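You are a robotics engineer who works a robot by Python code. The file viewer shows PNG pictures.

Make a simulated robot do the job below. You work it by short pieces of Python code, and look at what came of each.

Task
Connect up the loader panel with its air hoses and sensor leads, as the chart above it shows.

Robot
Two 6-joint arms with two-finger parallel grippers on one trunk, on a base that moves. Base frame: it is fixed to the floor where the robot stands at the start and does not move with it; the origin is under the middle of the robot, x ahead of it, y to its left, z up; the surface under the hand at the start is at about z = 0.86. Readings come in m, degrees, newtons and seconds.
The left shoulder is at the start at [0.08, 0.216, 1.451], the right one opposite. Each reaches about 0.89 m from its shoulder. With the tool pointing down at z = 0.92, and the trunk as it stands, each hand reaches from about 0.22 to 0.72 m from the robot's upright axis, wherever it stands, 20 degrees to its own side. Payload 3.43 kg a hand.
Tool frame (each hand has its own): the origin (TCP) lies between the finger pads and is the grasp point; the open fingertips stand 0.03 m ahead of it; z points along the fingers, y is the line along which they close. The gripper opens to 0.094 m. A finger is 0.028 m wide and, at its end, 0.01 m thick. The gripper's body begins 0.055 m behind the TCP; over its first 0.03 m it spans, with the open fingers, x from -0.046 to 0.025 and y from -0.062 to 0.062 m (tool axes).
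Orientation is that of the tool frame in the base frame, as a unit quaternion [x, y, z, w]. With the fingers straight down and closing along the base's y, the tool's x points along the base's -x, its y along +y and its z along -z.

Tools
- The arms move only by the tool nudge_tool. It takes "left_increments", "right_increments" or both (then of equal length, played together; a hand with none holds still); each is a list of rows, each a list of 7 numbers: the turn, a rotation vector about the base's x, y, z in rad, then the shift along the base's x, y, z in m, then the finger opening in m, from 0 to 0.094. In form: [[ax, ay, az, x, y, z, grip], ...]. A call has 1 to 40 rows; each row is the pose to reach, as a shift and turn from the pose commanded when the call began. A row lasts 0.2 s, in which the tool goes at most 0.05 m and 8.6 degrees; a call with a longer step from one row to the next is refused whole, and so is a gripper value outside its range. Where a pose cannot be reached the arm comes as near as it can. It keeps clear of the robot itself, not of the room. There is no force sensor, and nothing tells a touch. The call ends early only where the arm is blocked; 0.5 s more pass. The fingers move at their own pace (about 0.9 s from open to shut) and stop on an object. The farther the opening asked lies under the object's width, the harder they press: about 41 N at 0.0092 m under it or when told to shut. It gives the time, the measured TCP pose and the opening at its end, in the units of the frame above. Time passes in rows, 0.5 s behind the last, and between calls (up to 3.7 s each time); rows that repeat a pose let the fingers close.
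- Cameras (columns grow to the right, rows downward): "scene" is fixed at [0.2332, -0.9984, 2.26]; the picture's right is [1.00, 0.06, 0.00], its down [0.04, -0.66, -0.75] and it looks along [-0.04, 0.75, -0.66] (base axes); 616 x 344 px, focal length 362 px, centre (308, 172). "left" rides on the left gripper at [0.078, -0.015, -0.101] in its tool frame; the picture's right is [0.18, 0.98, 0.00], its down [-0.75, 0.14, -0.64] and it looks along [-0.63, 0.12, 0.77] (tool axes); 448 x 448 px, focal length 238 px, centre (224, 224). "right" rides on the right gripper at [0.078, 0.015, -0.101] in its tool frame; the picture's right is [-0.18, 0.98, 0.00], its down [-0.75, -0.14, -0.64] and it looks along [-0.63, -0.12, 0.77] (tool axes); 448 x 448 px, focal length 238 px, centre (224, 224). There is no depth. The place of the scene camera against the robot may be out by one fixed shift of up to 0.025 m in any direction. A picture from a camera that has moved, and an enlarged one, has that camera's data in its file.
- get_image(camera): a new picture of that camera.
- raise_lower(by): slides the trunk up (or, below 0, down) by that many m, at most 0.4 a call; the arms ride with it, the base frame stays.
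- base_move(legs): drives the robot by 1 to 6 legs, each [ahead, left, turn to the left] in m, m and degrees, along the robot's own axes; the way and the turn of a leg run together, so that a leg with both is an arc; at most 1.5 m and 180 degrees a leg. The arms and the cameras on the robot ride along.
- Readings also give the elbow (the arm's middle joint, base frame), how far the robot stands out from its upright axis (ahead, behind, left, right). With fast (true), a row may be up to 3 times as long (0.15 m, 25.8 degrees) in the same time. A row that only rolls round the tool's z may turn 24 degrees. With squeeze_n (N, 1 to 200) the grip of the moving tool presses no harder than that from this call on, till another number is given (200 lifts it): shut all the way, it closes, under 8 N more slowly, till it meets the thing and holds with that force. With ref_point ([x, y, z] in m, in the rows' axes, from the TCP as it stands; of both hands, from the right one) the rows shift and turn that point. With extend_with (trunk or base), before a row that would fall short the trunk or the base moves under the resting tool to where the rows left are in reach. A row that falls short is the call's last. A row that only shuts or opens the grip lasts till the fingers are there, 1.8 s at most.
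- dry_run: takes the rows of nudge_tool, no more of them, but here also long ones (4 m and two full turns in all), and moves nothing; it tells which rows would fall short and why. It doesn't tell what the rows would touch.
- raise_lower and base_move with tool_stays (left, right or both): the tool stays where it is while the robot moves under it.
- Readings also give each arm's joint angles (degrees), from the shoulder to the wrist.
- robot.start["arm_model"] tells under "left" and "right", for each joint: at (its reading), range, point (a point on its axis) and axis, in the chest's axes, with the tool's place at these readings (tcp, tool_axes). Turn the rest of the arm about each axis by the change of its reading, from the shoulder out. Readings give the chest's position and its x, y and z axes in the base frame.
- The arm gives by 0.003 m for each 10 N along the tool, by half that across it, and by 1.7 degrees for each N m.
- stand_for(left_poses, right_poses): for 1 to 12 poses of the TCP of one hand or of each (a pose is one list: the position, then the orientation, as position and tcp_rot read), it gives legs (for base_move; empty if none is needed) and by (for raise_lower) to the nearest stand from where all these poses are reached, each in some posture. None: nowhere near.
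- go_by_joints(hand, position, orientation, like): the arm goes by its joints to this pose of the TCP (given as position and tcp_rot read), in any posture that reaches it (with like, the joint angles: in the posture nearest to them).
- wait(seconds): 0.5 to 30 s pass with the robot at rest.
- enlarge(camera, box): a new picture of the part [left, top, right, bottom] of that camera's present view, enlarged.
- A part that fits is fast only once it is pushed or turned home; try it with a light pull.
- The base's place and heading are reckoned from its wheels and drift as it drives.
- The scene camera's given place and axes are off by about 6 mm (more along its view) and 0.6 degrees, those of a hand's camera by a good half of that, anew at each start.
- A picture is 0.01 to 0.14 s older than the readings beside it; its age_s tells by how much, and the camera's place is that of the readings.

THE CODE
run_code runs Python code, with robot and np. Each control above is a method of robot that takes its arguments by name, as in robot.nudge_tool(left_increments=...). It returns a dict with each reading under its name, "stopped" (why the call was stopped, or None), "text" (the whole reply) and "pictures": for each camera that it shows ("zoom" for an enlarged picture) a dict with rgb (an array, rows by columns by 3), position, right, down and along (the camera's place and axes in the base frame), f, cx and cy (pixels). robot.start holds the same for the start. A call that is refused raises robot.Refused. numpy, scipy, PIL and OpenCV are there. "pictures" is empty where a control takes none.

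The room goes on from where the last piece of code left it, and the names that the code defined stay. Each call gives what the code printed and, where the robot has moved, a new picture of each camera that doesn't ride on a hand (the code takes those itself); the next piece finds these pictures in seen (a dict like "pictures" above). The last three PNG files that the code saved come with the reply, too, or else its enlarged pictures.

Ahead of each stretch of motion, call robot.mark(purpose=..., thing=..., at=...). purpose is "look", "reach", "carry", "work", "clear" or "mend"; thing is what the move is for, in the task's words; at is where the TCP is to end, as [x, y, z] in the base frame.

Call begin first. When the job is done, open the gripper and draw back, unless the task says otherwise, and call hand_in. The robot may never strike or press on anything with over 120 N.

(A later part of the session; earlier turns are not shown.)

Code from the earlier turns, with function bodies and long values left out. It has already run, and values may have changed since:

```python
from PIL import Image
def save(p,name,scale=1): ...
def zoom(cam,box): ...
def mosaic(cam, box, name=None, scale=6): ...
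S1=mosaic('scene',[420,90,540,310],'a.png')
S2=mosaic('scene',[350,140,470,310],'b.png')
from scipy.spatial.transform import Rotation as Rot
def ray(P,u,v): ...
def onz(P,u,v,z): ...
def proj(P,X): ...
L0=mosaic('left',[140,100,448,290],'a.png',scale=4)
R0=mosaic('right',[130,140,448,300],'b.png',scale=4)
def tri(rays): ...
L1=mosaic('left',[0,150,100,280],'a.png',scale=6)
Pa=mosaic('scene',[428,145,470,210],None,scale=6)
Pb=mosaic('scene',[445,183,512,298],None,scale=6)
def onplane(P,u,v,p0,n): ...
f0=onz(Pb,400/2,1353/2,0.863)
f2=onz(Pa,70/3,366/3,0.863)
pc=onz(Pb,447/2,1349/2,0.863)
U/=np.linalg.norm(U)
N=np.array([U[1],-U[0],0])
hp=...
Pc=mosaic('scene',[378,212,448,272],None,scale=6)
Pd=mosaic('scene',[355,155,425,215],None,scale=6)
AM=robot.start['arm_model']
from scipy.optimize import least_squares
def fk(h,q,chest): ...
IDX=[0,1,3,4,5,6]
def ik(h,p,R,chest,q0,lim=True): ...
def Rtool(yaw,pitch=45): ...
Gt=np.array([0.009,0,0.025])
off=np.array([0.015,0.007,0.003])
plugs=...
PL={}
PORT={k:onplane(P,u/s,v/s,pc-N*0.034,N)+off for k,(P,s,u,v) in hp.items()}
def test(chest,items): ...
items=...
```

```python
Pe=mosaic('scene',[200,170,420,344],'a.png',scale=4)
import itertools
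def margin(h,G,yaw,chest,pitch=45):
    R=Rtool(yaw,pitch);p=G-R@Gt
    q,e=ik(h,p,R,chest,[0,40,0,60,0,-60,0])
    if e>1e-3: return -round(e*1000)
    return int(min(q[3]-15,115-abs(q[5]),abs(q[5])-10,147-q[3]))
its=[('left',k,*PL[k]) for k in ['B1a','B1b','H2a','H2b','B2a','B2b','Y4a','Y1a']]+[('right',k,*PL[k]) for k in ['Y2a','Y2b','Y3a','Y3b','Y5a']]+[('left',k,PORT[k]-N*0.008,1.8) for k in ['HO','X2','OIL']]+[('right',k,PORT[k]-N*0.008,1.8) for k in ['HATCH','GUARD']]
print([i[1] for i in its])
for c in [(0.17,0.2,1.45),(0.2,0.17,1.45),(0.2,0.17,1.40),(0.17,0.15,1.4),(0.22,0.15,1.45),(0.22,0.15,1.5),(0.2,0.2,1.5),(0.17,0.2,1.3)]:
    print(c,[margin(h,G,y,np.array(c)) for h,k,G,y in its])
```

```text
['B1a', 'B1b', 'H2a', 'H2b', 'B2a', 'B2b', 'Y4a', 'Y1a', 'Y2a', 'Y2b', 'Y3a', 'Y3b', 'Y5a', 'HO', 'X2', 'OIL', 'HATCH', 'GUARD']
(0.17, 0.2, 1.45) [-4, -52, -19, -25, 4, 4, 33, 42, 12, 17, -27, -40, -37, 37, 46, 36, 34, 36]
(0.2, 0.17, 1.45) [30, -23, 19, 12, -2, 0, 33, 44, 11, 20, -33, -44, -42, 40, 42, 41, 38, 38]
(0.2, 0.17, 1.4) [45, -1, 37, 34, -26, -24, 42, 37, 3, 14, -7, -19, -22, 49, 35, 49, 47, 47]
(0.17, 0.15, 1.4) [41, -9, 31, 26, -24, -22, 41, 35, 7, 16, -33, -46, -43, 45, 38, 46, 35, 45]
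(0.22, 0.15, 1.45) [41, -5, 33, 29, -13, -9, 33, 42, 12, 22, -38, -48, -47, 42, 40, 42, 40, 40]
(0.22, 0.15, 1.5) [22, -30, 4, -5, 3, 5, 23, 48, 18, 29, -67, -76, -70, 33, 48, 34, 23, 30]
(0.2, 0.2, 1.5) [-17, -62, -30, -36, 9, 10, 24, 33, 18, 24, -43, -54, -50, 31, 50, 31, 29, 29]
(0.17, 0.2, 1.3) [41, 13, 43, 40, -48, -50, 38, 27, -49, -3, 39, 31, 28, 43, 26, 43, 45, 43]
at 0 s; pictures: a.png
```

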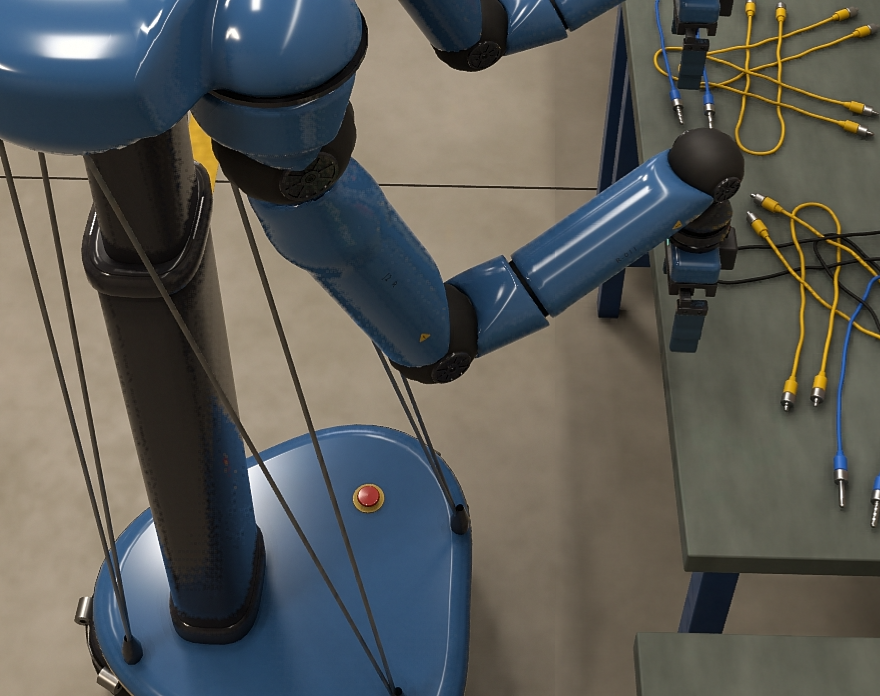

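```python
from scipy.spatial.transform import Slerp
import cv2
ST={};CMD={};GRIP={'left':0.094,'right':0.094}
def upd(r,reset=()):
    ST.update({k:v for k,v in r.items() if k not in('pictures',)})
    for h in reset: CMD[h]=meas(h)
    if r.get('stopped'): print('STOPPED',r['stopped'])
    return r
def meas(h): return np.array(ST[h+'_position'],float),Rot.from_quat(ST[h+'_tcp_rot']).as_matrix()
PITCH=48
def Gof(pitch=PITCH):
    p=np.radians(pitch);return np.array([0.014,0,0.030])+0.0065*np.array([-np.cos(p),0,-np.sin(p)])
Gt=Gof()
def poseG(G,yaw,pitch=PITCH):
    R=Rtool(yaw,pitch);return np.array(G,float)-R@Gt,R
def getG(h,cmd=False):
    p,R=CMD[h] if cmd else meas(h);return p+R@Gt
def yawpitch(R):
    y=R[:,1];z=R[:,2];yaw=np.degrees(np.arctan2(-y[0],y[1]));a=np.array([np.cos(np.radians(yaw)),np.sin(np.radians(yaw)),0])
    return round(yaw,2),round(np.degrees(np.arctan2(-z[2],z@a)),2),round(np.degrees(np.arcsin(y[2])),2)
print(onz(Pe,470,560,0.25),onz(Pe,470,560,0.15))
print(robot.get_image(camera='left').keys())
robot.mark(purpose='reach',thing='sensor lead',at=[0.70,0.39,0.90])
r=upd(robot.base_move(legs=[[0.17,0.30,0]]));print(r['text'])
r=upd(robot.raise_lower(by=-0.06),['left','right']);print(r['text'])
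```

```text
[0.2277 0.0604 0.25  ] [0.2274 0.1131 0.15  ]
dict_keys(['stopped', 'text', 'taken', 'pictures'])
t: 2.8
left_position: [0.6703, 0.7042, 0.9982]
left_tcp_rot: [-0.001, 1.0, -0.001, -0.001]
left_width: 0.0939
left_joint angles: [23.5, 18.2, 0.0, 94.1, 0.0, -112.3, -23.5]
left_elbow: [0.3886, 0.5789, 1.1176]
right_position: [0.6339, 0.2998, 0.9994]
right_tcp_rot: [-0.001, 1.0, -0.001, 0.0]
right_width: 0.094
right_joint angles: [-28.8, 14.9, 0.0, 98.9, 0.0, -113.8, 28.8]
right_elbow: [0.3655, 0.149, 1.1119]
trunk travel left (down, up): [-0.783, 0.057]
robot x, y, heading: [0.1745, 0.3057, 0.2]
stands out: [0.55, 0.376, 0.461, 0.344]
chest position: [0.174, 0.3058, 1.4511]
chest axes: [[1.0, 0.0018, -0.0011], [-0.0018, 1.0, -0.0014], [0.0011, 0.0014, 1.0]]
t: 4.1
left_position: [0.6709, 0.703, 0.9393]
left_tcp_rot: [-0.001, 1.0, 0.0, 0.0]
left_width: 0.0939
left_joint angles: [23.5, 18.3, 0.0, 94.2, 0.0, -112.5, -23.5]
left_elbow: [0.3895, 0.5788, 1.057]
right_position: [0.6333, 0.2985, 0.9397]
right_tcp_rot: [-0.001, 1.0, 0.0, 0.001]
right_width: 0.094
right_joint angles: [-28.8, 14.9, 0.0, 99.0, 0.0, -114.0, 28.8]
right_elbow: [0.3648, 0.1516, 1.0488]
trunk travel left (down, up): [-0.723, 0.117]
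robot x, y, heading: [0.1744, 0.3055, 0.2]
stands out: [0.549, 0.376, 0.46, 0.344]
chest position: [0.1729, 0.3045, 1.3914]
chest axes: [[1.0, 0.0016, -0.0003], [-0.0016, 1.0, -0.0003], [0.0003, 0.0003, 1.0]]
at 4 s; pictures: scene
```

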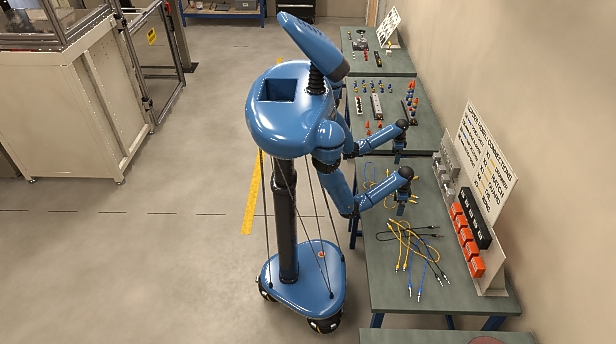

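```python
PIC={}
def pic(cam,name=None,box=None,scale=2,key=None):
    if box is None: box=[0,0,448,290] if cam!='scene' else [350,140,520,310]
    P=mosaic(cam,box,name,scale=scale)
    if cam!='scene': P['tool']=meas(cam);P['hand']=cam
    if key: PIC[key]=P
    return P
A=pic('left','a.png',scale=3,key='L_a');B=pic('right','b.png',scale=3,key='R_a')
```

```text
at 4 s; pictures: a.png, b.png
```

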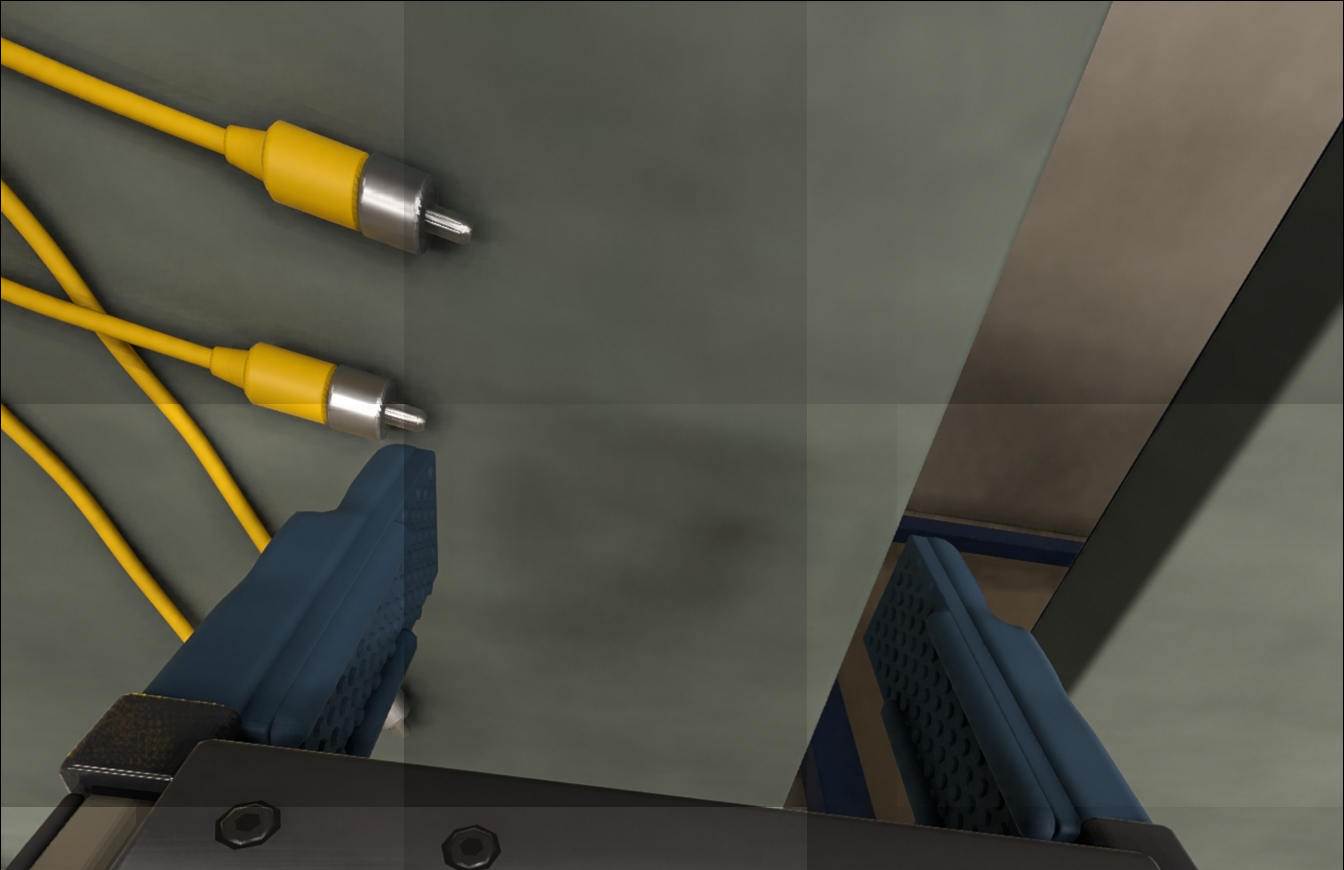

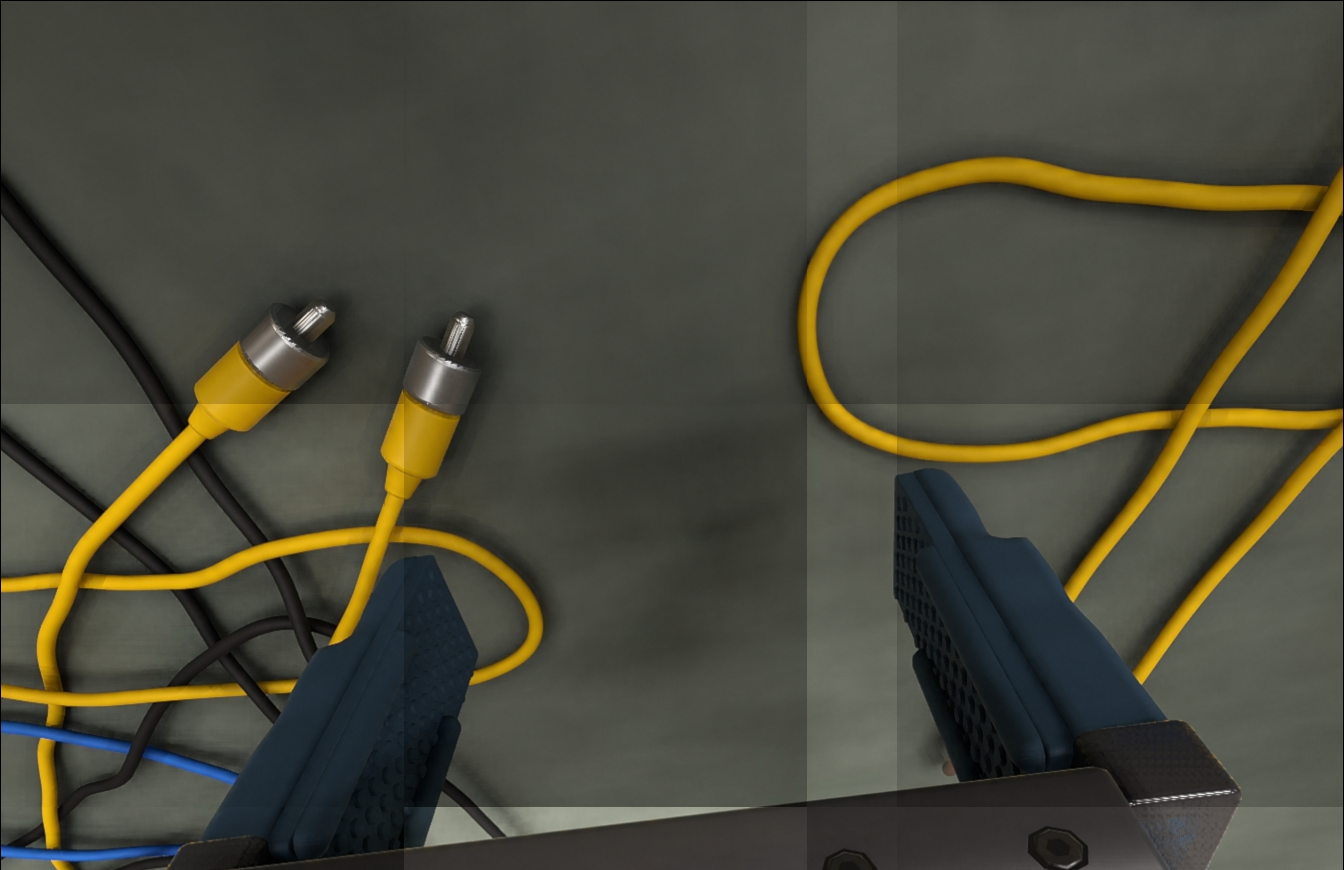

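```python
def camRT(P): 
    R=np.stack([P['right'],P['down'],P['along']],1);u,s,vt=np.linalg.svd(R);return u@vt,np.array(P['position'])
for P,(p,R) in [(A,A['tool']),(L0,(np.array(robot.start['left_position']),Rot.from_quat(robot.start['left_tcp_rot']).as_matrix())),(B,B['tool']),(R0,(np.array(robot.start['right_position']),Rot.from_quat(robot.start['right_tcp_rot']).as_matrix()))]:
    Rc,t=camRT(P);print(R.T@(t-p),(R.T@Rc).T.ravel())
print(ST['right_tcp_rot'],repr(ST['right_position']))
def crops(P,pts,r=40,k=4,name='c.png',marks=None,cols=4):
    from PIL import ImageDraw
    ims=[]
    src=Image.fromarray(P['rgb'])
    for (u,v) in pts:
        u0,v0=int(round(u))-r,int(round(v))-r
        im=src.crop((u0,v0,u0+2*r,v0+2*r)).resize((2*r*k,2*r*k),Image.BICUBIC)
        d=ImageDraw.Draw(im);d.text((2,2),f'{u0},{v0} x{k}',fill=(255,255,0))
        for (a,b) in (marks if marks is not None else pts):
            x,y=(a-u0)*k,(b-v0)*k
            for s in(-1,1):
                d.line([x+s*5,y,x+s*14,y],fill=(255,0,0));d.line([x,y+s*5,x,y+s*14],fill=(255,0,0))
        ims.append(im)
    W=2*r*k;rows=(len(ims)+cols-1)//cols
    out=Image.new('RGB',(W*min(cols,len(ims)),W*rows))
    for i,im in enumerate(ims): out.paste(im,((i%cols)*W,(i//cols)*W))
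    out.save(name)
A6=pic('left',None,box=[0,120,448,330],scale=6);B6=pic('right',None,box=[0,120,448,330],scale=6)
def gam(P,g=0.6):
    Q=dict(P);Q['rgb']=(255*(P['rgb']/255.)**g).astype('uint8');return Q
to6=lambda L:[(2*u,2*v-720) for u,v in L]
pl=to6([(435,452),(438,570),(912,536),(864,635),(248,824),(471,848),(951,902),(1128,920)])
pr=to6([(433,557),(477,654),(895,476),(895,597),(225,938),(393,920),(849,872),(1058,849)])
crops(gam(A6),pl,r=80,k=2,name='a.png');crops(gam(B6),pr,r=80,k=2,name='b.png')
```

```text
[ 0.0781 -0.0149 -0.1004] [ 0.1816  0.9834  0.001  -0.7539  0.1399 -0.6419 -0.6314  0.1158  0.7668]
[ 0.0781 -0.0151 -0.0997] [ 0.1833  0.983   0.0018 -0.7533  0.1417 -0.6422 -0.6316  0.1164  0.7665]
[ 0.0766  0.0149 -0.1027] [-0.1844  0.9829  0.0007 -0.7555 -0.1413 -0.6397 -0.6287 -0.1185  0.7686]
[ 0.0776  0.0147 -0.1003] [-0.1847  0.9828 -0.0004 -0.7554 -0.1422 -0.6396 -0.6287 -0.1178  0.7687]
[-0.001, 1.0, 0.0, 0.001] [0.6333, 0.2985, 0.9397]
at 4 s; pictures: a.png, b.png
```

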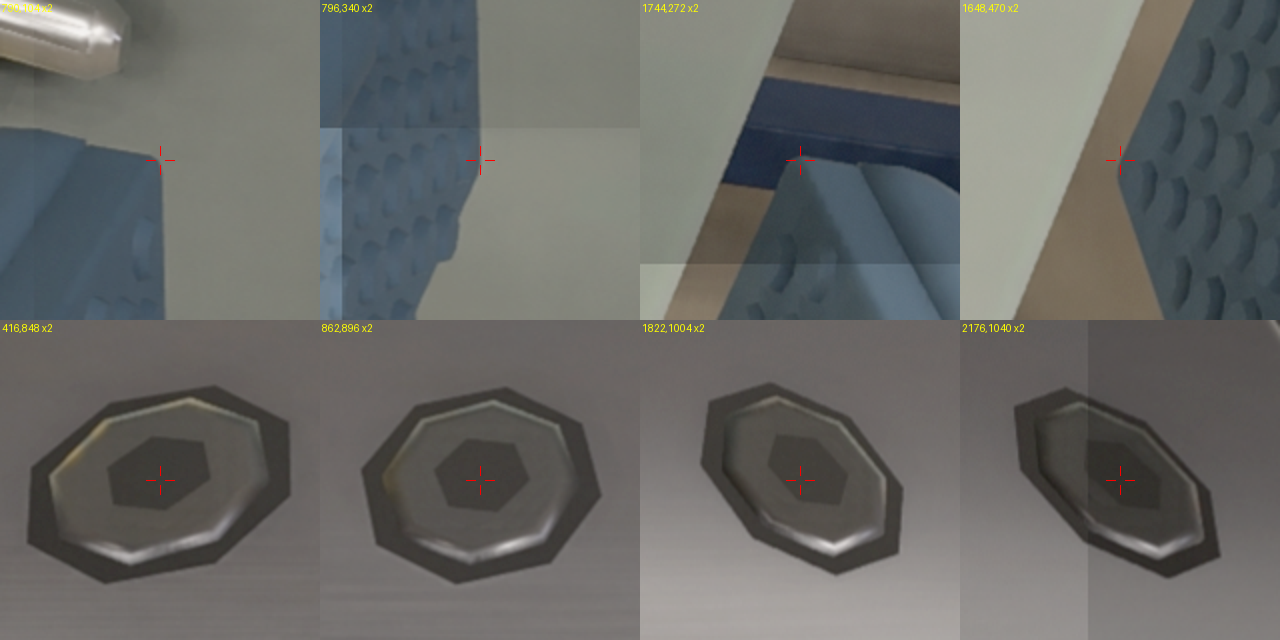

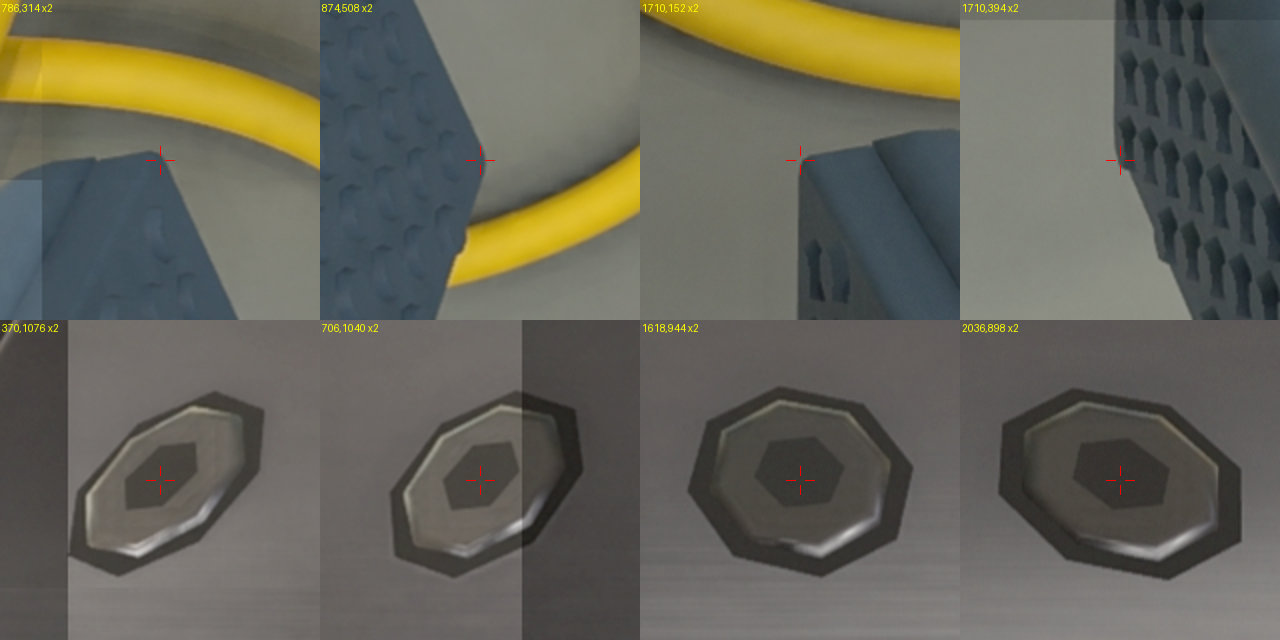

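```python
g=robot.get_image(camera='right');print(g['text'],g['taken'],g['pictures']['right']['position'],B['position'])
obs={'left':np.array([(870,182),(876.5,426),(1821.5,349),(1726,558),(495.5,924.5),(943,973.5),(1905.5,1080.5),(2258,1118)]),
'right':np.array([(866,389),(958,589),(1789.5,231),(1787.5,471.5),(450.5,1154),(786.5,1118),(1698,1020),(2116.5,975)])}
def orth(M): u,s,vt=np.linalg.svd(M);return u@vt
NOM={'left':(orth(np.array([[0.1825,0.9832,0.0014],[-0.7536,0.1408,-0.642],[-0.6315,0.1161,0.7667]]).T),np.array([0.078,-0.015,-0.1005])),
'right':(orth(np.array([[-0.1845,0.9829,0.0001],[-0.7555,-0.1417,-0.6396],[-0.6287,-0.1181,0.7686]]).T),np.array([0.0778,0.0148,-0.1006]))}
def gripres(h,x6,geo):
    xa,xb,zt,xs,zs,y1,y2=geo
    w=0.04695
    X=np.array([(xa,-w,zt),(xb,-w,zt),(xa,w,zt),(xb,w,zt),(xs,-y2,zs),(xs,-y1,zs),(xs,y1,zs),(xs,y2,zs)])
    R=Rot.from_rotvec(x6[:3]).as_matrix()@NOM[h][0];t=NOM[h][1]+x6[3:]
    c=(X-t)@R
    uv=np.stack([A6['cx']+A6['f']*c[:,0]/c[:,2],A6['cy']+A6['f']*c[:,1]/c[:,2]],1)
    return (uv-obs[h]).ravel()
def f(x):
    geo=x[12:]
    return np.r_[gripres('left',x[:6],geo)/1.5,gripres('right',x[6:12],geo)/1.5,x[:3]/0.004,x[3:6]/0.002,x[6:9]/0.004,x[9:12]/0.002,(geo[0]+geo[1])/0.001,(geo[2]-0.03)/0.001]
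s=least_squares(f,np.r_[np.zeros(12),0.014,-0.014,0.03,0.025,-0.06,0.02,0.04],x_scale=0.001)
print(s.x[:6],s.x[6:12],s.x[12:]);print(s.fun.round(1))
print(np.sqrt(np.diag(np.linalg.inv(s.jac.T@s.jac))))
CAL={'left':s.x[:6].copy(),'right':s.x[6:12].copy()};GEO=s.x[12:].copy()
```

```text
taken  [0.5565 0.3132 1.0422] [0.5565 0.3132 1.0422]
[-0.0033 -0.0027 -0.0039 -0.0028  0.001   0.0017] [-0.0007  0.0027 -0.0027  0.0012  0.0007  0.0005] [ 0.0137 -0.0135  0.0295  0.0246 -0.0635  0.0209  0.0382]
[ 0.4 -0.3  0.1  0.7 -0.  -0.6 -0.3  0.4  0.2 -0.  -0.3  0.1 -0.1 -0.5  0.1  0.4 -0.1 -0.3  0.1  1.8  0.6  1.1 -0.4 -2.8 -0.5 -0.3  0.4 -0.3  0.2
  0.2 -0.2  0.4 -0.8 -0.7 -1.  -1.4  0.5  0.8 -0.2  0.7 -0.7  0.6  0.3  0.3  0.2 -0.5]
[0.0012 0.0027 0.0014 0.0006 0.0002 0.0008 0.0013 0.0027 0.0016 0.0006 0.0003 0.0008 0.0005 0.0005 0.0008 0.0007 0.0009 0.0002 0.0004]
at 4 s; pictures: none, as the robot has not moved
```

```python
def toolof(P,h=None):
    h=h or P['hand'];Rc,t=camRT(P);R=Rc@NOM[h][0].T;return t-R@NOM[h][1],R
def cal(P,h=None,x6=None):
    h=h or P['hand'];p,R=toolof(P,h);x6=CAL[h] if x6 is None else x6
    Rc=R@Rot.from_rotvec(x6[:3]).as_matrix()@NOM[h][0];t=p+R@(NOM[h][1]+x6[3:])
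    Q=dict(P);Q.update(position=t,right=Rc[:,0],down=Rc[:,1],along=Rc[:,2]);return Q
L1c=cal(L1,'left');R0c=cal(R0,'right');L0c=cal(L0,'left');Bc=cal(B);Ac=cal(A)
print(tri([ray(L1c,338,129),ray(R0c,1243,221)]),tri([ray(R0c,1243,221),ray(Bc,326,309)]))
print(tri([ray(L1c,100,184),ray(R0c,1072,295)]),tri([ray(R0c,1072,295),ray(Bc,197,431)]))
print(tri([ray(L1c,362,337),ray(R0c,1198,346)]),tri([ray(R0c,1198,346),ray(Bc,395,495)]))
print(tri([ray(L0c,961,610),ray(Ac,472,234)]))
for n,(u,v) in dict(tip=(472,234),cf=(424,216),cb=(364,193),back=(270,158),rel=(227,143),e1=(368,152),e2=(356,231)).items(): print(n,onz(Ac,u,v,0.868))

def smooth_path(wps,vmax=0.042,wmax=7.0,nmin=2):
    """wps: list of (p,R,grip); first is start. returns list of (p,R,grip) rows, eased."""
    from scipy.interpolate import PchipInterpolator
    P=np.array([w[0] for w in wps]);Rs=Rot.from_matrix([w[1] for w in wps]);g=np.array([w[2] for w in wps])
    d=np.maximum(np.linalg.norm(np.diff(P,axis=0),axis=1)/vmax,np.degrees((Rs[1:]*Rs[:-1].inv()).magnitude())/wmax)
    d=np.maximum(d,0.3);s=np.r_[0,np.cumsum(d)]
    fp=PchipInterpolator(s,P);sl=Slerp(s,Rs)
    ss=np.linspace(0,s[-1],400);pp=fp(ss);rr=sl(np.clip(ss,0,s[-1]))
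    dd=np.maximum(np.linalg.norm(np.diff(pp,axis=0),axis=1)/vmax,np.degrees((rr[1:]*rr[:-1].inv()).magnitude())/wmax)+1e-6
    c=np.r_[0,np.cumsum(dd)];L=c[-1]
    n=max(nmin,int(np.ceil(L+1.5)))
    w=np.ones(n)
    if n>=4: w[0]=0.5;w[-1]=0.35;w[-2]=0.7
    elif n>=2: w[-1]=0.6
    u=np.cumsum(w)/w.sum()*L
    si=np.clip(np.interp(u,c,ss),0,s[-1])
    return [(fp(x),sl(x).as_matrix(),float(np.interp(x,s,g))) for x in si]
def path(h,wps,**kw):
    W=[(CMD[h][0],CMD[h][1],GRIP[h])]
    for w in wps:
        W.append((w[0],w[1],w[2] if len(w)>2 and w[2] is not None else W[-1][2]))
    return smooth_path(W,**kw)
def torows(h,rows):
    p0,R0_=CMD[h]
    return [[*map(float,Rot.from_matrix(R@R0_.T).as_rotvec()),*map(float,p-p0),float(min(0.094,max(0,g)))] for p,R,g in rows]
def pad(d):
    n=max(len(v) for v in d.values())
    return {h:v+[v[-1]]*(n-len(v)) for h,v in d.items()},n
def dry(**d):
    d,n=pad(d)
    r=robot.dry_run(**{h+'_increments':torows(h,v[:40]) for h,v in d.items()});print(n,r['text'])
def play(kw=None,**d):
    d,n=pad(d)
    for i in range(0,n,40):
        r=robot.nudge_tool(**{h+'_increments':torows(h,v[i:i+40]) for h,v in d.items()},**(kw or {}))
        upd(r)
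        for h,v in d.items():
            e=v[i:i+40][-1];CMD[h]=(np.array(e[0]),np.array(e[1]));GRIP[h]=e[2]
        if r.get('stopped') or 'short' in r['text']:
            print(r['text']);break
    for h in d:
        print(h,'t',ST['t'],'G',getG(h),'meas-cmd',(getG(h)-getG(h,True))*1000,yawpitch(meas(h)[1]),'w',ST[h+'_width'],'q',ST[h+'_joint angles'])
    return r
CMD['left']=toolof(A);CMD['right']=toolof(B);print(CMD)
def dirv(yaw): return np.array([np.cos(np.radians(yaw)),np.sin(np.radians(yaw)),0])
UP=np.array([0,0,1.])
Gb,yb=PL['Y5b'];Gpre=Gb+dirv(yb)*(0.005-0.02)+UP*0.05
rowsR=path('right',[(*poseG(Gpre,yb),0.036)])
rowsL=path('left',[(*poseG([0.68,0.70,1.04],-20),0.036)])
dry(left=rowsL,right=rowsR)
```

```text
(array([0.5771, 0.2309, 0.8653]), [0.000288215174325924, 0.0002882151743261274]) (array([0.579 , 0.2308, 0.8651]), [0.0018641759966304316, 0.0018641759966303063])
(array([0.5949, 0.1874, 0.868 ]), [0.000563557619970652, 0.0005635576199707551]) (array([0.5979, 0.1877, 0.8673]), [0.002545360806449292, 0.0025453608064493335])
(array([0.6193, 0.2285, 0.8723]), [0.00021244570510729578, 0.00021244570510722368]) (array([0.6222, 0.2297, 0.8711]), [0.0015051785049370967, 0.0015051785049370952])
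(array([0.6293, 0.6529, 0.863 ]), [0.00019233948010038637, 0.0001923394801004124])
tip [0.6285 0.6538 0.868 ]
cf [0.6272 0.6442 0.868 ]
cb [0.6254 0.6326 0.868 ]
back [0.623  0.6153 0.868 ]
rel [0.6221 0.6076 0.868 ]
e1 [0.6184 0.634  0.868 ]
e2 [0.6324 0.6305 0.868 ]
{'left': (array([0.6708, 0.703 , 0.9392]), array([[-1.    , -0.0011, -0.0003],
       [-0.0011,  1.    ,  0.0004],
       [ 0.0003,  0.0004, -1.    ]])), 'right': (array([0.6345, 0.2985, 0.9418]), array([[-1.    , -0.0021,  0.002 ],
       [-0.0021,  1.    , -0.0006],
       [-0.002 , -0.0006, -1.    ]]))}
9 every row is in reach
at 4 s; pictures: scene
```

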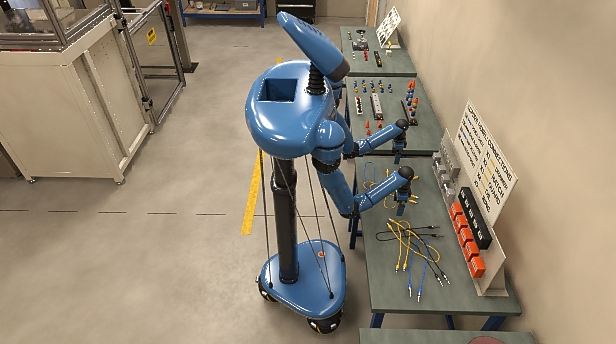

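```python
CMD['right']=meas('right');CMD['left']=meas('left')
Gpre[2]=0.867+0.05
rowsR=path('right',[(*poseG(Gpre,yb),0.036)])
rowsL=path('left',[(*poseG([0.68,0.70,1.04],-20),0.036)])
robot.mark(purpose='reach',thing='sensor lead plug',at=list(map(float,poseG(Gb,yb)[0])))
r=play(left=rowsL,right=rowsR);print(r['text']);print(r['pictures'].keys())
A=pic('left','a.png',scale=3,key='L_b');B=pic('right','b.png',scale=3,key='R_b')
for P in (A,B):
    p,R=toolof(P);print(p-meas(P['hand'])[0],p-CMD[P['hand']][0],yawpitch(R))
```

```text
left t 6.4 G [0.6796 0.6997 1.0406] meas-cmd [-0.3764 -0.321   0.5913] (np.float64(-19.75), np.float64(48.28), np.float64(0.26)) w 0.0358 q [38.3, 10.5, 0.0, 119.9, 35.4, -102.4, -41.7]
right t 6.4 G [0.7075 0.3929 0.9173] meas-cmd [0.7318 0.9527 0.3357] (np.float64(-25.04), np.float64(48.01), np.float64(0.21)) w 0.0359 q [-48.6, 21.8, 0.0, 79.9, -39.9, -88.0, 70.5]
t: 6.4
left_position: [0.6706, 0.7028, 1.0658]
left_tcp_rot: [0.161, 0.92, -0.059, 0.351]
left_width: 0.0358
left_joint angles: [38.3, 10.5, 0.0, 119.9, 35.4, -102.4, -41.7]
left_elbow: [0.3304, 0.5837, 1.0418]
right_position: [0.6987, 0.3969, 0.9425]
right_tcp_rot: [0.203, 0.911, -0.076, 0.35]
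right_width: 0.0359
right_joint angles: [-48.6, 21.8, 0.0, 79.9, -39.9, -88.0, 70.5]
right_elbow: [0.3624, 0.2155, 1.0686]
left joints allow a turn about the tool's z of: [130.0, -210.0]
right joints allow a turn about the tool's z of: [100.0, -240.0]
trunk travel left (down, up): [-0.723, 0.117]
robot x, y, heading: [0.1743, 0.3055, 0.2]
stands out: [0.565, 0.376, 0.502, 0.344]
chest position: [0.1727, 0.3043, 1.3914]
chest axes: [[1.0, 0.0016, -0.0002], [-0.0016, 1.0, -0.0001], [0.0002, 0.0001, 1.0]]
dict_keys([])
[-0.0006  0.0001 -0.0003] [-0.0009 -0.0004  0.0003] (np.float64(-19.73), np.float64(48.24), np.float64(0.23))
[-0.0005  0.0006  0.0016] [0.0002 0.0014 0.002 ] (np.float64(-25.16), np.float64(47.86), np.float64(0.23))
at 6 s; pictures: scene, a.png, b.png
```

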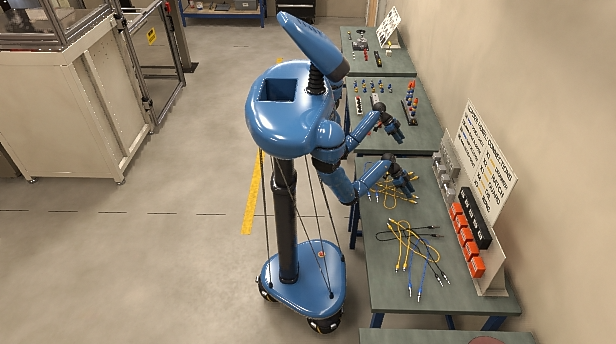

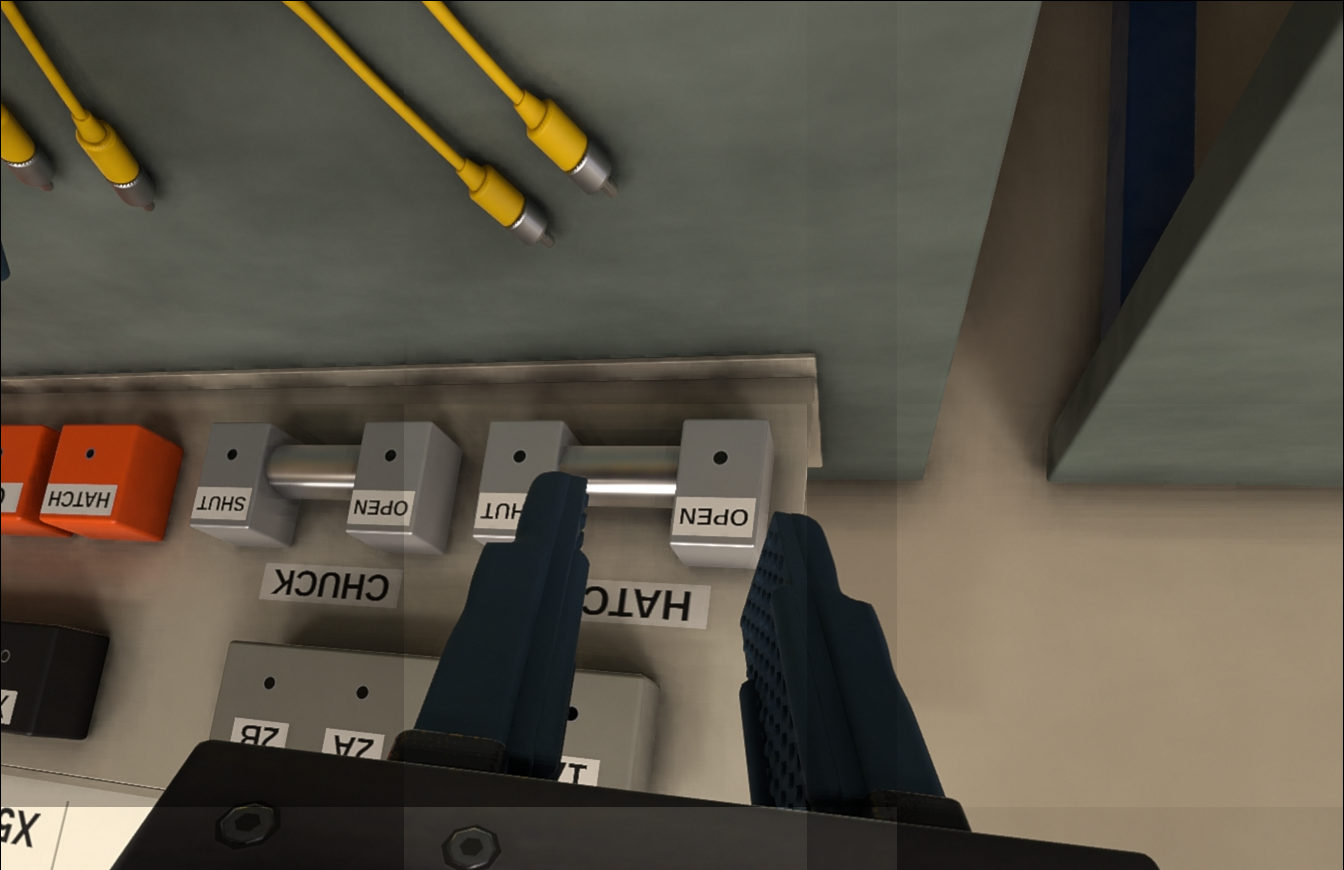

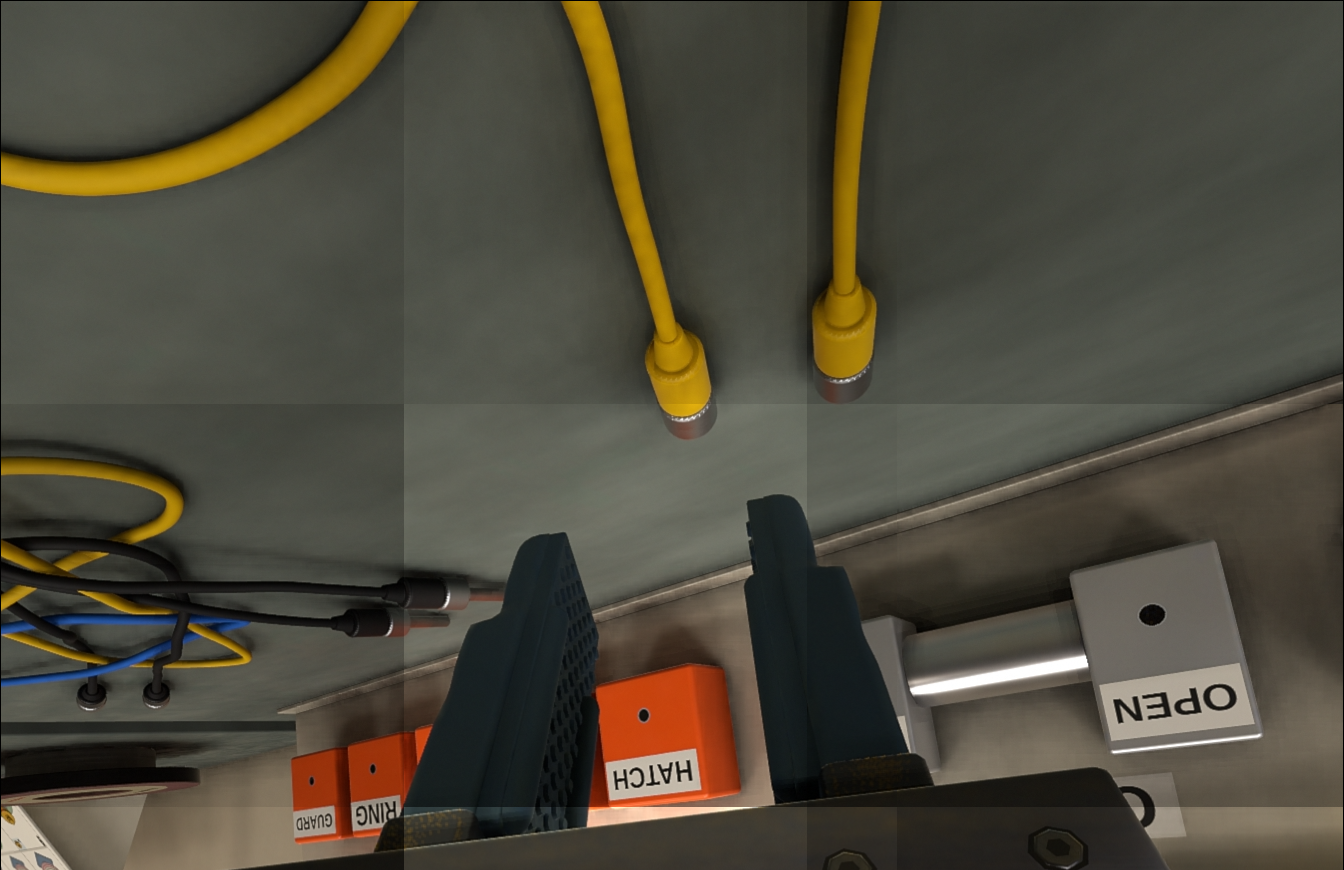

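```python
def blob(P,u,v,r,ring=False,dbg=False):
    """centre of dark hole near (u,v); r = rough radius in px. pixel centres at +0.5"""
    g=cv2.cvtColor(P['rgb'],cv2.COLOR_RGB2GRAY).astype(np.float32) if not ring else P['rgb'].max(2).astype(np.float32)
    g=P['rgb'].max(2).astype(np.float32)
    w=int(r*2.2+4);u0,v0=int(u)-w,int(v)-w
    if u0<0 or v0<0: return None
    c=g[v0:v0+2*w+1,u0:u0+2*w+1];k=4
    c=cv2.resize(c,None,fx=k,fy=k,interpolation=cv2.INTER_CUBIC);c=cv2.GaussianBlur(c,(0,0),1.5+0.1*r)
    yy,xx=np.mgrid[:c.shape[0],:c.shape[1]];xx=(xx+.5)/k+u0;yy=(yy+.5)/k+v0
    d=np.hypot(xx-u,yy-v)
    if ring:
        bg=np.median(c[d<r*2]);wt=np.clip(c-bg-0.4*(c[d<r*1.6].max()-bg),0,None)*(d<r*1.7)
        pts=np.stack([xx[wt>0],yy[wt>0]],1).astype(np.float32)
        e=cv2.fitEllipse(cv2.convexHull(pts));return np.array(e[0]),e[1]
    lo=np.percentile(c[d<r*0.9],15);hi=np.median(c[(d>r*1.4)&(d<r*2)])
    m=(c<(lo+hi)/2).astype(np.uint8);n,lab=cv2.connectedComponents(m)
    ids=lab[(d<r*0.7)&(m>0)]
    if len(ids)==0: return None
    mm=lab==np.bincount(ids).argmax()
    cv=np.cov(np.stack([xx[mm],yy[mm]]));return np.array([xx[mm].mean(),yy[mm].mean()]),4*np.sqrt(np.linalg.eigvalsh(cv))
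OBS=[]  # (picture key, hole, u, v)
PIC['Sa']=Pa;PIC['Sb']=Pb
for k,(P,s_,u,v) in hp.items():
    if k[0]=='X': OBS.append(('Sb',k,u/s_,v/s_));continue
    b=blob(P,u/s_,v/s_,3.5);OBS.append(('Sa' if P is Pa else 'Sb',k,*b[0]))
for key,L in [('L_b',dict(HO=(720,458,7),HS=(519,456,6),CO=(390,455,6),CS=(232,454,5),HATCH=(90,453,4),**{'2B':(269,683,6),'2A':(362,692,6)})),('R_b',dict(CO=(1152,615,12),HATCH=(643,715,6),RING=(373,769,4),GUARD=(311,781,3.5)))]:
    for k,(u,v,r_) in L.items():
        b=blob(PIC[key],u,v,r_);OBS.append((key,k,*b[0]));print(key,k,b)
names=list(hp.keys())
grp={k:(0 if k[0] in '12' else 2 if k[0]=='X' else 1 if len(k)==2 else 3) for k in names}
def panel_pts(x):
    # x: yaw, n[4], zlow, zup, u0[5], pitches
    psi=x[0];n=np.array([np.cos(psi),np.sin(psi),0]);u=np.array([-np.sin(psi),np.cos(psi),0])
    uu={}
    for i,k in enumerate(['1A','1B','2A','2B']): uu[k]=x[7]-i*x[12]
    for i,k in enumerate(['X1','X2','X3','X4','X5']): uu[k]=x[8]-i*x[12]
    for i,k in enumerate(['HATCH','OIL','DRAWER','RING','GUARD']): uu[k]=x[9]-i*x[13]
    uu['HO']=x[10];uu['HS']=x[10]-x[14];uu['CO']=x[11];uu['CS']=x[11]-x[14]
    return {k:n*x[1+grp[k]]+u*uu[k]+UP*(x[6] if grp[k] in(0,2) else x[5]) for k in names},n
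def adj(P,d):
    Rc,t=camRT(P);Rc=Rot.from_rotvec(d[:3]).as_matrix()@Rc
    Q=dict(P);Q.update(position=t+d[3:],right=Rc[:,0],down=Rc[:,1],along=Rc[:,2]);return Q
def BA(keys=None,verbose=True):
    global PX,PORT,NRM,PYAW,SD,DEL
    keys=keys or sorted({o[0] for o in OBS if o[0][0] in 'LR'})
    ob=[o for o in OBS if o[0] in keys or o[0][0]=='S']
    def unpack(x):
        cams={'Sa':adj(Pa,x[15:21]),'Sb':adj(Pb,x[15:21])};c6={'left':x[21:27],'right':x[27:33]}
        for i,k in enumerate(keys): cams[k]=adj(cal(PIC[k],x6=c6[PIC[k]['hand']]),x[40+6*i:46+6*i])
        return cams,c6
    def f(x):
        pts,n=panel_pts(x[:15]);cams,c6=unpack(x);geo=x[33:40]
        r=[(proj(cams[o[0]],pts[o[1]])-o[2:4])/(0.5 if o[0][0]=='S' else 0.5*PIC[o[0]]['f']/714) for o in ob]
        r+=[x[15:18]/0.008,x[18:21]/0.015,[(x[1]-x[2])/0.002,(x[1]-x[3])/0.002,(x[1]-x[4])/0.003]]
        for h in c6: r+=[gripres(h,c6[h],geo)/1.5,c6[h][:3]/0.004,c6[h][3:]/0.002]
        r+=[[(geo[0]+geo[1])/0.001,(geo[2]-0.03)/0.001]]
        for i,k in enumerate(keys): r+=[x[40+6*i:43+6*i]/0.0015,x[43+6*i:46+6*i]/0.0008]
        return np.concatenate(r)
    x0=np.r_[PX,SD,CAL['left'],CAL['right'],GEO,np.zeros(6*len(keys))]
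    s=least_squares(f,x0,x_scale=0.001,loss='soft_l1',f_scale=2)
    PX=s.x[:15];SD=s.x[15:21];CAL['left']=s.x[21:27];CAL['right']=s.x[27:33]
    PORT,NRM=panel_pts(PX);PYAW=np.degrees(PX[0]);DEL={k:s.x[40+6*i:46+6*i] for i,k in enumerate(keys)}
    if verbose:
        sd=np.sqrt(np.diag(np.linalg.inv(s.jac.T@s.jac)))
        print('panel',PX,'\nsd',sd[:15],'\nscene',SD,'\ncal',CAL);print({k:(v*1000).round(1).tolist() for k,v in DEL.items()})
        print('res',np.abs(s.fun[:2*len(ob)]).max(),np.sqrt(np.mean(s.fun[:2*len(ob)]**2)))
    return s
PX=np.array([0.031,0.893,0.893,0.893,0.893,0.925,1.06,0.575,0.195,0.225,0.635,0.445,0.06,0.08,0.11]);SD=np.zeros(6)
s=BA()
for k in names: print(k,PORT[k])
```

```text
L_b HO (array([720.5636, 457.8476]), array([12.4622, 14.1858]))
L_b HS (array([519.6535, 456.4796]), array([10.7918, 12.7742]))
L_b CO (array([390.5572, 455.6021]), array([ 9.7128, 12.0891]))
L_b CS (array([232.2149, 454.5667]), array([ 8.5218, 11.2541]))
L_b HATCH (array([ 90.2738, 453.6881]), array([6.993 , 9.8806]))
L_b 2B (array([269.5998, 683.0788]), array([ 9.9632, 12.5088]))
L_b 2A (array([362.4037, 692.5431]), array([11.0133, 12.9108]))
R_b CO (array([1152.241 ,  615.0267]), array([20.3417, 25.308 ]))
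R_b HATCH (array([643.8615, 715.4542]), array([10.0369, 12.4985]))
R_b RING (array([372.8746, 768.939 ]), array([5.1654, 8.9216]))
R_b GUARD (array([311.6961, 781.0685]), array([4.2598, 8.0358]))
panel [0.0321 0.9019 0.9019 0.9018 0.9019 0.9293 1.0639 0.5794 0.1999 0.2274 0.6389 0.4493 0.0599 0.0798 0.1098] 
sd [0.0022 0.0018 0.0017 0.0018 0.0017 0.0012 0.0011 0.0017 0.0024 0.0023 0.0019 0.0019 0.0003 0.0004 0.0005] 
scene [-0.0014 -0.0031 -0.0003  0.0118  0.0019  0.0157] 
cal {'left': array([-0.0033, -0.0033, -0.004 , -0.0028,  0.001 ,  0.0017]), 'right': array([-0.0007,  0.002 , -0.0019,  0.0013,  0.0007,  0.0005])}
{'L_b': [-0.6, -0.6, -0.2, -0.0, -0.3, 0.4], 'R_b': [0.4, 0.4, 0.0, 0.0, 0.3, -0.4]}
res 0.5065162259497811 0.14827531583897127
1A [0.8828 0.6081 1.0639]
1B [0.8847 0.5482 1.0639]
2A [0.8867 0.4883 1.0639]
2B [0.8886 0.4285 1.0639]
HO [0.8809 0.6675 0.9293]
HS [0.8844 0.5578 0.9293]
CO [0.887  0.478  0.9293]
CS [0.8905 0.3683 0.9293]
X1 [0.8949 0.2288 1.0639]
X2 [0.8968 0.1689 1.0639]
X3 [0.8987 0.109  1.0639]
X4 [0.9006 0.0492 1.0639]
X5 [ 0.9026 -0.0107  1.0639]
HATCH [0.8942 0.2563 0.9293]
OIL [0.8967 0.1765 0.9293]
DRAWER [0.8993 0.0967 0.9293]
RING [0.9019 0.0169 0.9293]
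GUARD [ 0.9044 -0.0629  0.9293]
at 6 s; pictures: none, as the robot has not moved
```

```python
from scipy.ndimage import map_coordinates
from PIL import ImageDraw
DIM={'y':dict(R=0.0072,Lp=0.010,rp=0.0022),'h':dict(R=0.0072,Lp=0.030,rp=0.003)}
def axis(yaw,pit): 
    y,p=np.radians(yaw),np.radians(pit);return np.array([np.cos(y)*np.cos(p),np.sin(y)*np.cos(p),np.sin(p)])
def contour(P,x,kind,R=None):
    """x: collar-front centre xyz, yaw, pitch. returns 3D pts, and 3D tangent dirs, part ids"""
    D=DIM[kind];R=R or D['R'];F=np.array(x[:3]);a=axis(x[3],x[4]);c=np.array(P['position'])-F
    sc=c@a;e1=c-sc*a;dist=np.linalg.norm(e1);e1/=dist;e2=np.cross(a,e1)
    pts=[];tan=[];ids=[]
    def side(ss,rr,i):
        for s_,r_ in zip(ss,rr):
            th=np.arccos(min(0.99,r_/dist))
            for sg in(-1,1): pts.append(F+a*s_+r_*(np.cos(th)*e1+sg*np.sin(th)*e2));tan.append(a);ids.append(i)
    def arc(s_,r_,ths,i):
        for t in np.radians(ths): pts.append(F+a*s_+r_*(np.cos(t)*e1+np.sin(t)*e2));tan.append(-np.sin(t)*e1+np.cos(t)*e2);ids.append(i)
    side(np.linspace(-0.0105,-0.0015,5),[R]*5,0);side(np.linspace(-0.028,-0.014,8),[R]*8,1)
    arc(-0.0124,R,np.linspace(-70,70,11),2)
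    if sc<0: arc(-0.0002,R-0.0001,[-75,-62,-50,-38,-25,-12,0,12,25,38,50,62,75],3)
    else: arc(-0.0002,R-0.0001,[105,120,135,225,240,255],3)
    if sc<-0.03: arc(-0.0297,R-0.0004,[100,110,120,130,230,240,250,260],4)
    else: arc(-0.0297,R-0.0004,[-75,-60,-45,45,60,75],4)
    # pin, where not hidden by the collar
    hid=(R-0.0)*(-sc)/dist if sc<0 else 0.002
    ss=[s_ for s_ in np.arange(0.002,D['Lp']-0.0019,0.002) if s_>hid+0.001];side(ss,[D['rp']]*len(ss),5)
    return np.array(pts),np.array(tan),np.array(ids)
def fingermask(P,pts):
    """True where a 3D point is hidden by own fingers (boxes)"""
    if 'hand' not in P: return np.zeros(len(pts),bool)
    p,R=P['tp'];w=P['w']/2;o=R.T@(np.array(P['position'])-p);X=(pts-p)@R;d=X-o;hid=np.zeros(len(pts),bool)
    for lo,hi in [((-0.0145,w-0.0006,-0.06),(0.0145,w+0.012,0.0305)),((-0.0145,-w-0.012,-0.06),(0.0145,-w+0.0006,0.0305)),((-0.046,-0.062,-0.09),(0.025,0.062,-0.054))]:
        t1=(np.array(lo)-o)/d;t2=(np.array(hi)-o)/d;tn=np.minimum(t1,t2).max(1);tf=np.maximum(t1,t2).min(1)
        hid|=(tn<tf)&(tn<1)
    return hid
def prep(P):
    if 'lab' not in P:
        g=(255*(P['rgb']/255.)**0.6).astype(np.float32);P['lab']=cv2.GaussianBlur(g,(0,0),0.8)
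    return P['lab']
def edges(P,x,kind,srch,R=None):
    pts,tan,ids=contour(P,x,kind,R);uv=proj(P,pts);t=proj(P,pts+tan*1e-4)-uv;t/=np.linalg.norm(t,axis=1)[:,None];n=np.stack([-t[:,1],t[:,0]],1)
    mm=P['f']/((np.array(x[:3])-P['position'])@P['along'])/1000
    k=max(2.0,srch*mm);ds=np.arange(-k,k+.01,0.25);img=prep(P)
    S=uv[:,None,:]+ds[None,:,None]*n[:,None,:]
    def samp(S): return np.stack([map_coordinates(img[:,:,c],[S[...,1]-.5,S[...,0]-.5],order=1,mode='nearest') for c in range(3)],-1)
    gr=np.linalg.norm(samp(S+n[:,None,:]*0.75)-samp(S-n[:,None,:]*0.75),axis=-1)*np.exp(-0.5*(ds/(k*0.9))**2)
    j=gr.argmax(1);st=gr.max(1);ok=(st>6)&(j>0)&(j<len(ds)-1)&~fingermask(P,pts)
    H,W=img.shape[:2];ok&=(uv[:,0]>2)&(uv[:,0]<W-2)&(uv[:,1]>2)&(uv[:,1]<H-2)
    return uv+ds[j][:,None]*n,n,ok,mm,ids
def fitplug(Ps,x0,kind,prior=None,srchs=(2.5,1.5,1.0,0.6,0.5),freeR=False):
    x=np.r_[np.array(x0,float),DIM[kind]['R']]
    for sr in srchs:
        E=[edges(P,x,kind,sr,x[5]) for P in Ps];xk=x.copy();ns=[len(e[0]) for e in E]
        def f(z):
            r=[]
            for P,(e,n,ok,mm,ids) in zip(Ps,E):
                pts=contour(P,z,kind,z[5])[0]
                m=min(len(pts),len(e));d=((proj(P,pts[:m])-e[:m])*n[:m]).sum(1)*ok[:m]/max(0.6,0.12*mm)/max(1,sr)
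                r.append(np.r_[d,np.zeros(len(e)-m)])
            r.append((z[:5]-x0)/np.array([0.01,0.01,0.01,15,10]));r.append([(z[5]-DIM[kind]['R'])/(0.001 if freeR else 1e-6)])
            if prior: r.append(prior(z))
            return np.concatenate(r)
        N_=sum(ns)
        def loss(z):
            o=np.stack([np.log1p(z),1/(1+z),-1/(1+z)**2]);o[:,N_:]=np.stack([z[N_:],np.ones_like(z[N_:]),np.zeros_like(z[N_:])]);return o
        s=least_squares(f,x,x_scale=[1e-3,1e-3,1e-3,2,2,1e-4],loss=loss);x=s.x
    return x
def showplug(Ps,x,kind,name='c.png',size=420,extra=None,span=0.045,center=None):
    ims=[]
    for P in Ps:
        C=np.array(x[:3])-axis(x[3],x[4])*0.008 if center is None else center
        c=proj(P,C);mm=P['f']/((C-P['position'])@P['along']);r=int(span*mm);k=size/(2*r);u0,v0=int(c[0])-r,int(c[1])-r
        im=Image.fromarray(gam(P,0.7)['rgb']).crop((u0,v0,u0+2*r,v0+2*r)).resize((size,size),Image.BICUBIC);d=ImageDraw.Draw(im)
        pts=contour(P,x,kind,x[5] if len(x)>5 else None)[0];pts=pts[~fingermask(P,pts)]
        for (u,v) in (proj(P,pts)-[u0,v0])*k: d.ellipse([u-1,v-1,u+1,v+1],fill=(255,0,0))
        for X in [np.array(x[:3])+axis(x[3],x[4])*DIM[kind]['Lp'],np.array(x[:3])-axis(x[3],x[4])*0.038]:
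            u,v=(proj(P,X)-[u0,v0])*k;d.ellipse([u-2,v-2,u+2,v+2],fill=(0,255,255))
        for X in (extra if extra is not None else []):
            u,v=(proj(P,X)-[u0,v0])*k;d.ellipse([u-2,v-2,u+2,v+2],fill=(0,255,0))
        ims.append(im)
    out=Image.new('RGB',(size*len(ims),size))
    for i,im in enumerate(ims): out.paste(im,(i*size,0))
    out.save(name)
def C(key,w=None):
    P=PIC[key] if isinstance(key,str) else key
    if 'hand' not in P: return adj(P,SD)
    Q=cal(P)
    if isinstance(key,str) and key in DEL: Q=adj(Q,DEL[key])
    Rc,t=camRT(Q);h=P['hand'];R=Rc@(Rot.from_rotvec(CAL[h][:3]).as_matrix()@NOM[h][0]).T
    Q['tp']=(t-R@(NOM[h][1]+CAL[h][3:]),R);Q['w']=w or P.get('w',0.094);return Q
PIC['L_b']['w']=PIC['R_b']['w']=0.036
S2c=C(S2)
def guess(P,tip,back,z=0.867,kind='y'):
    T=onz(P,*tip,z);B_=onz(P,*back,z);d=T-B_;yaw=np.degrees(np.arctan2(d[1],d[0]))
    return np.r_[(T+B_)/2+dirv(yaw)*(0.015-DIM[kind]['Lp']/2),yaw,0]
FIT={}
for k,Ps in [('Y5b',[C('R_b'),C('L_b'),S2c]),('Y5a',[C('R_b'),C('L_b'),S2c]),('Y4a',[C('L_b'),S2c]),('Y3a',[C('L_a'),S2c])]:
    x0=guess(S2c,*plugs[k]);x=fitplug(Ps,x0,'y',freeR=True);print(k,x0,x);FIT[k]=x
    if k=='Y5b': showplug(Ps,x,'y','a.png')
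    if k=='Y3a': showplug(Ps,x,'y','b.png')
```

```text
Y5b [  0.754    0.3812   0.867  -24.8561   0.    ] [  0.755    0.3801   0.8667 -23.3258   0.2011   0.0071]
Y5a [  0.7675   0.4193   0.867  -23.4433   0.    ] [  0.7687   0.419    0.8668 -19.91     0.9986   0.007 ]
Y4a [ 0.776   0.6269  0.867  29.669   0.    ] [ 0.7768  0.627   0.8669 26.7329  0.2269  0.0068]
Y3a [ 0.6277  0.6434  0.867  82.4022  0.    ] [ 0.6286  0.6444  0.8647 80.4001 -0.6232  0.0069]
at 6 s; pictures: a.png, b.png
```

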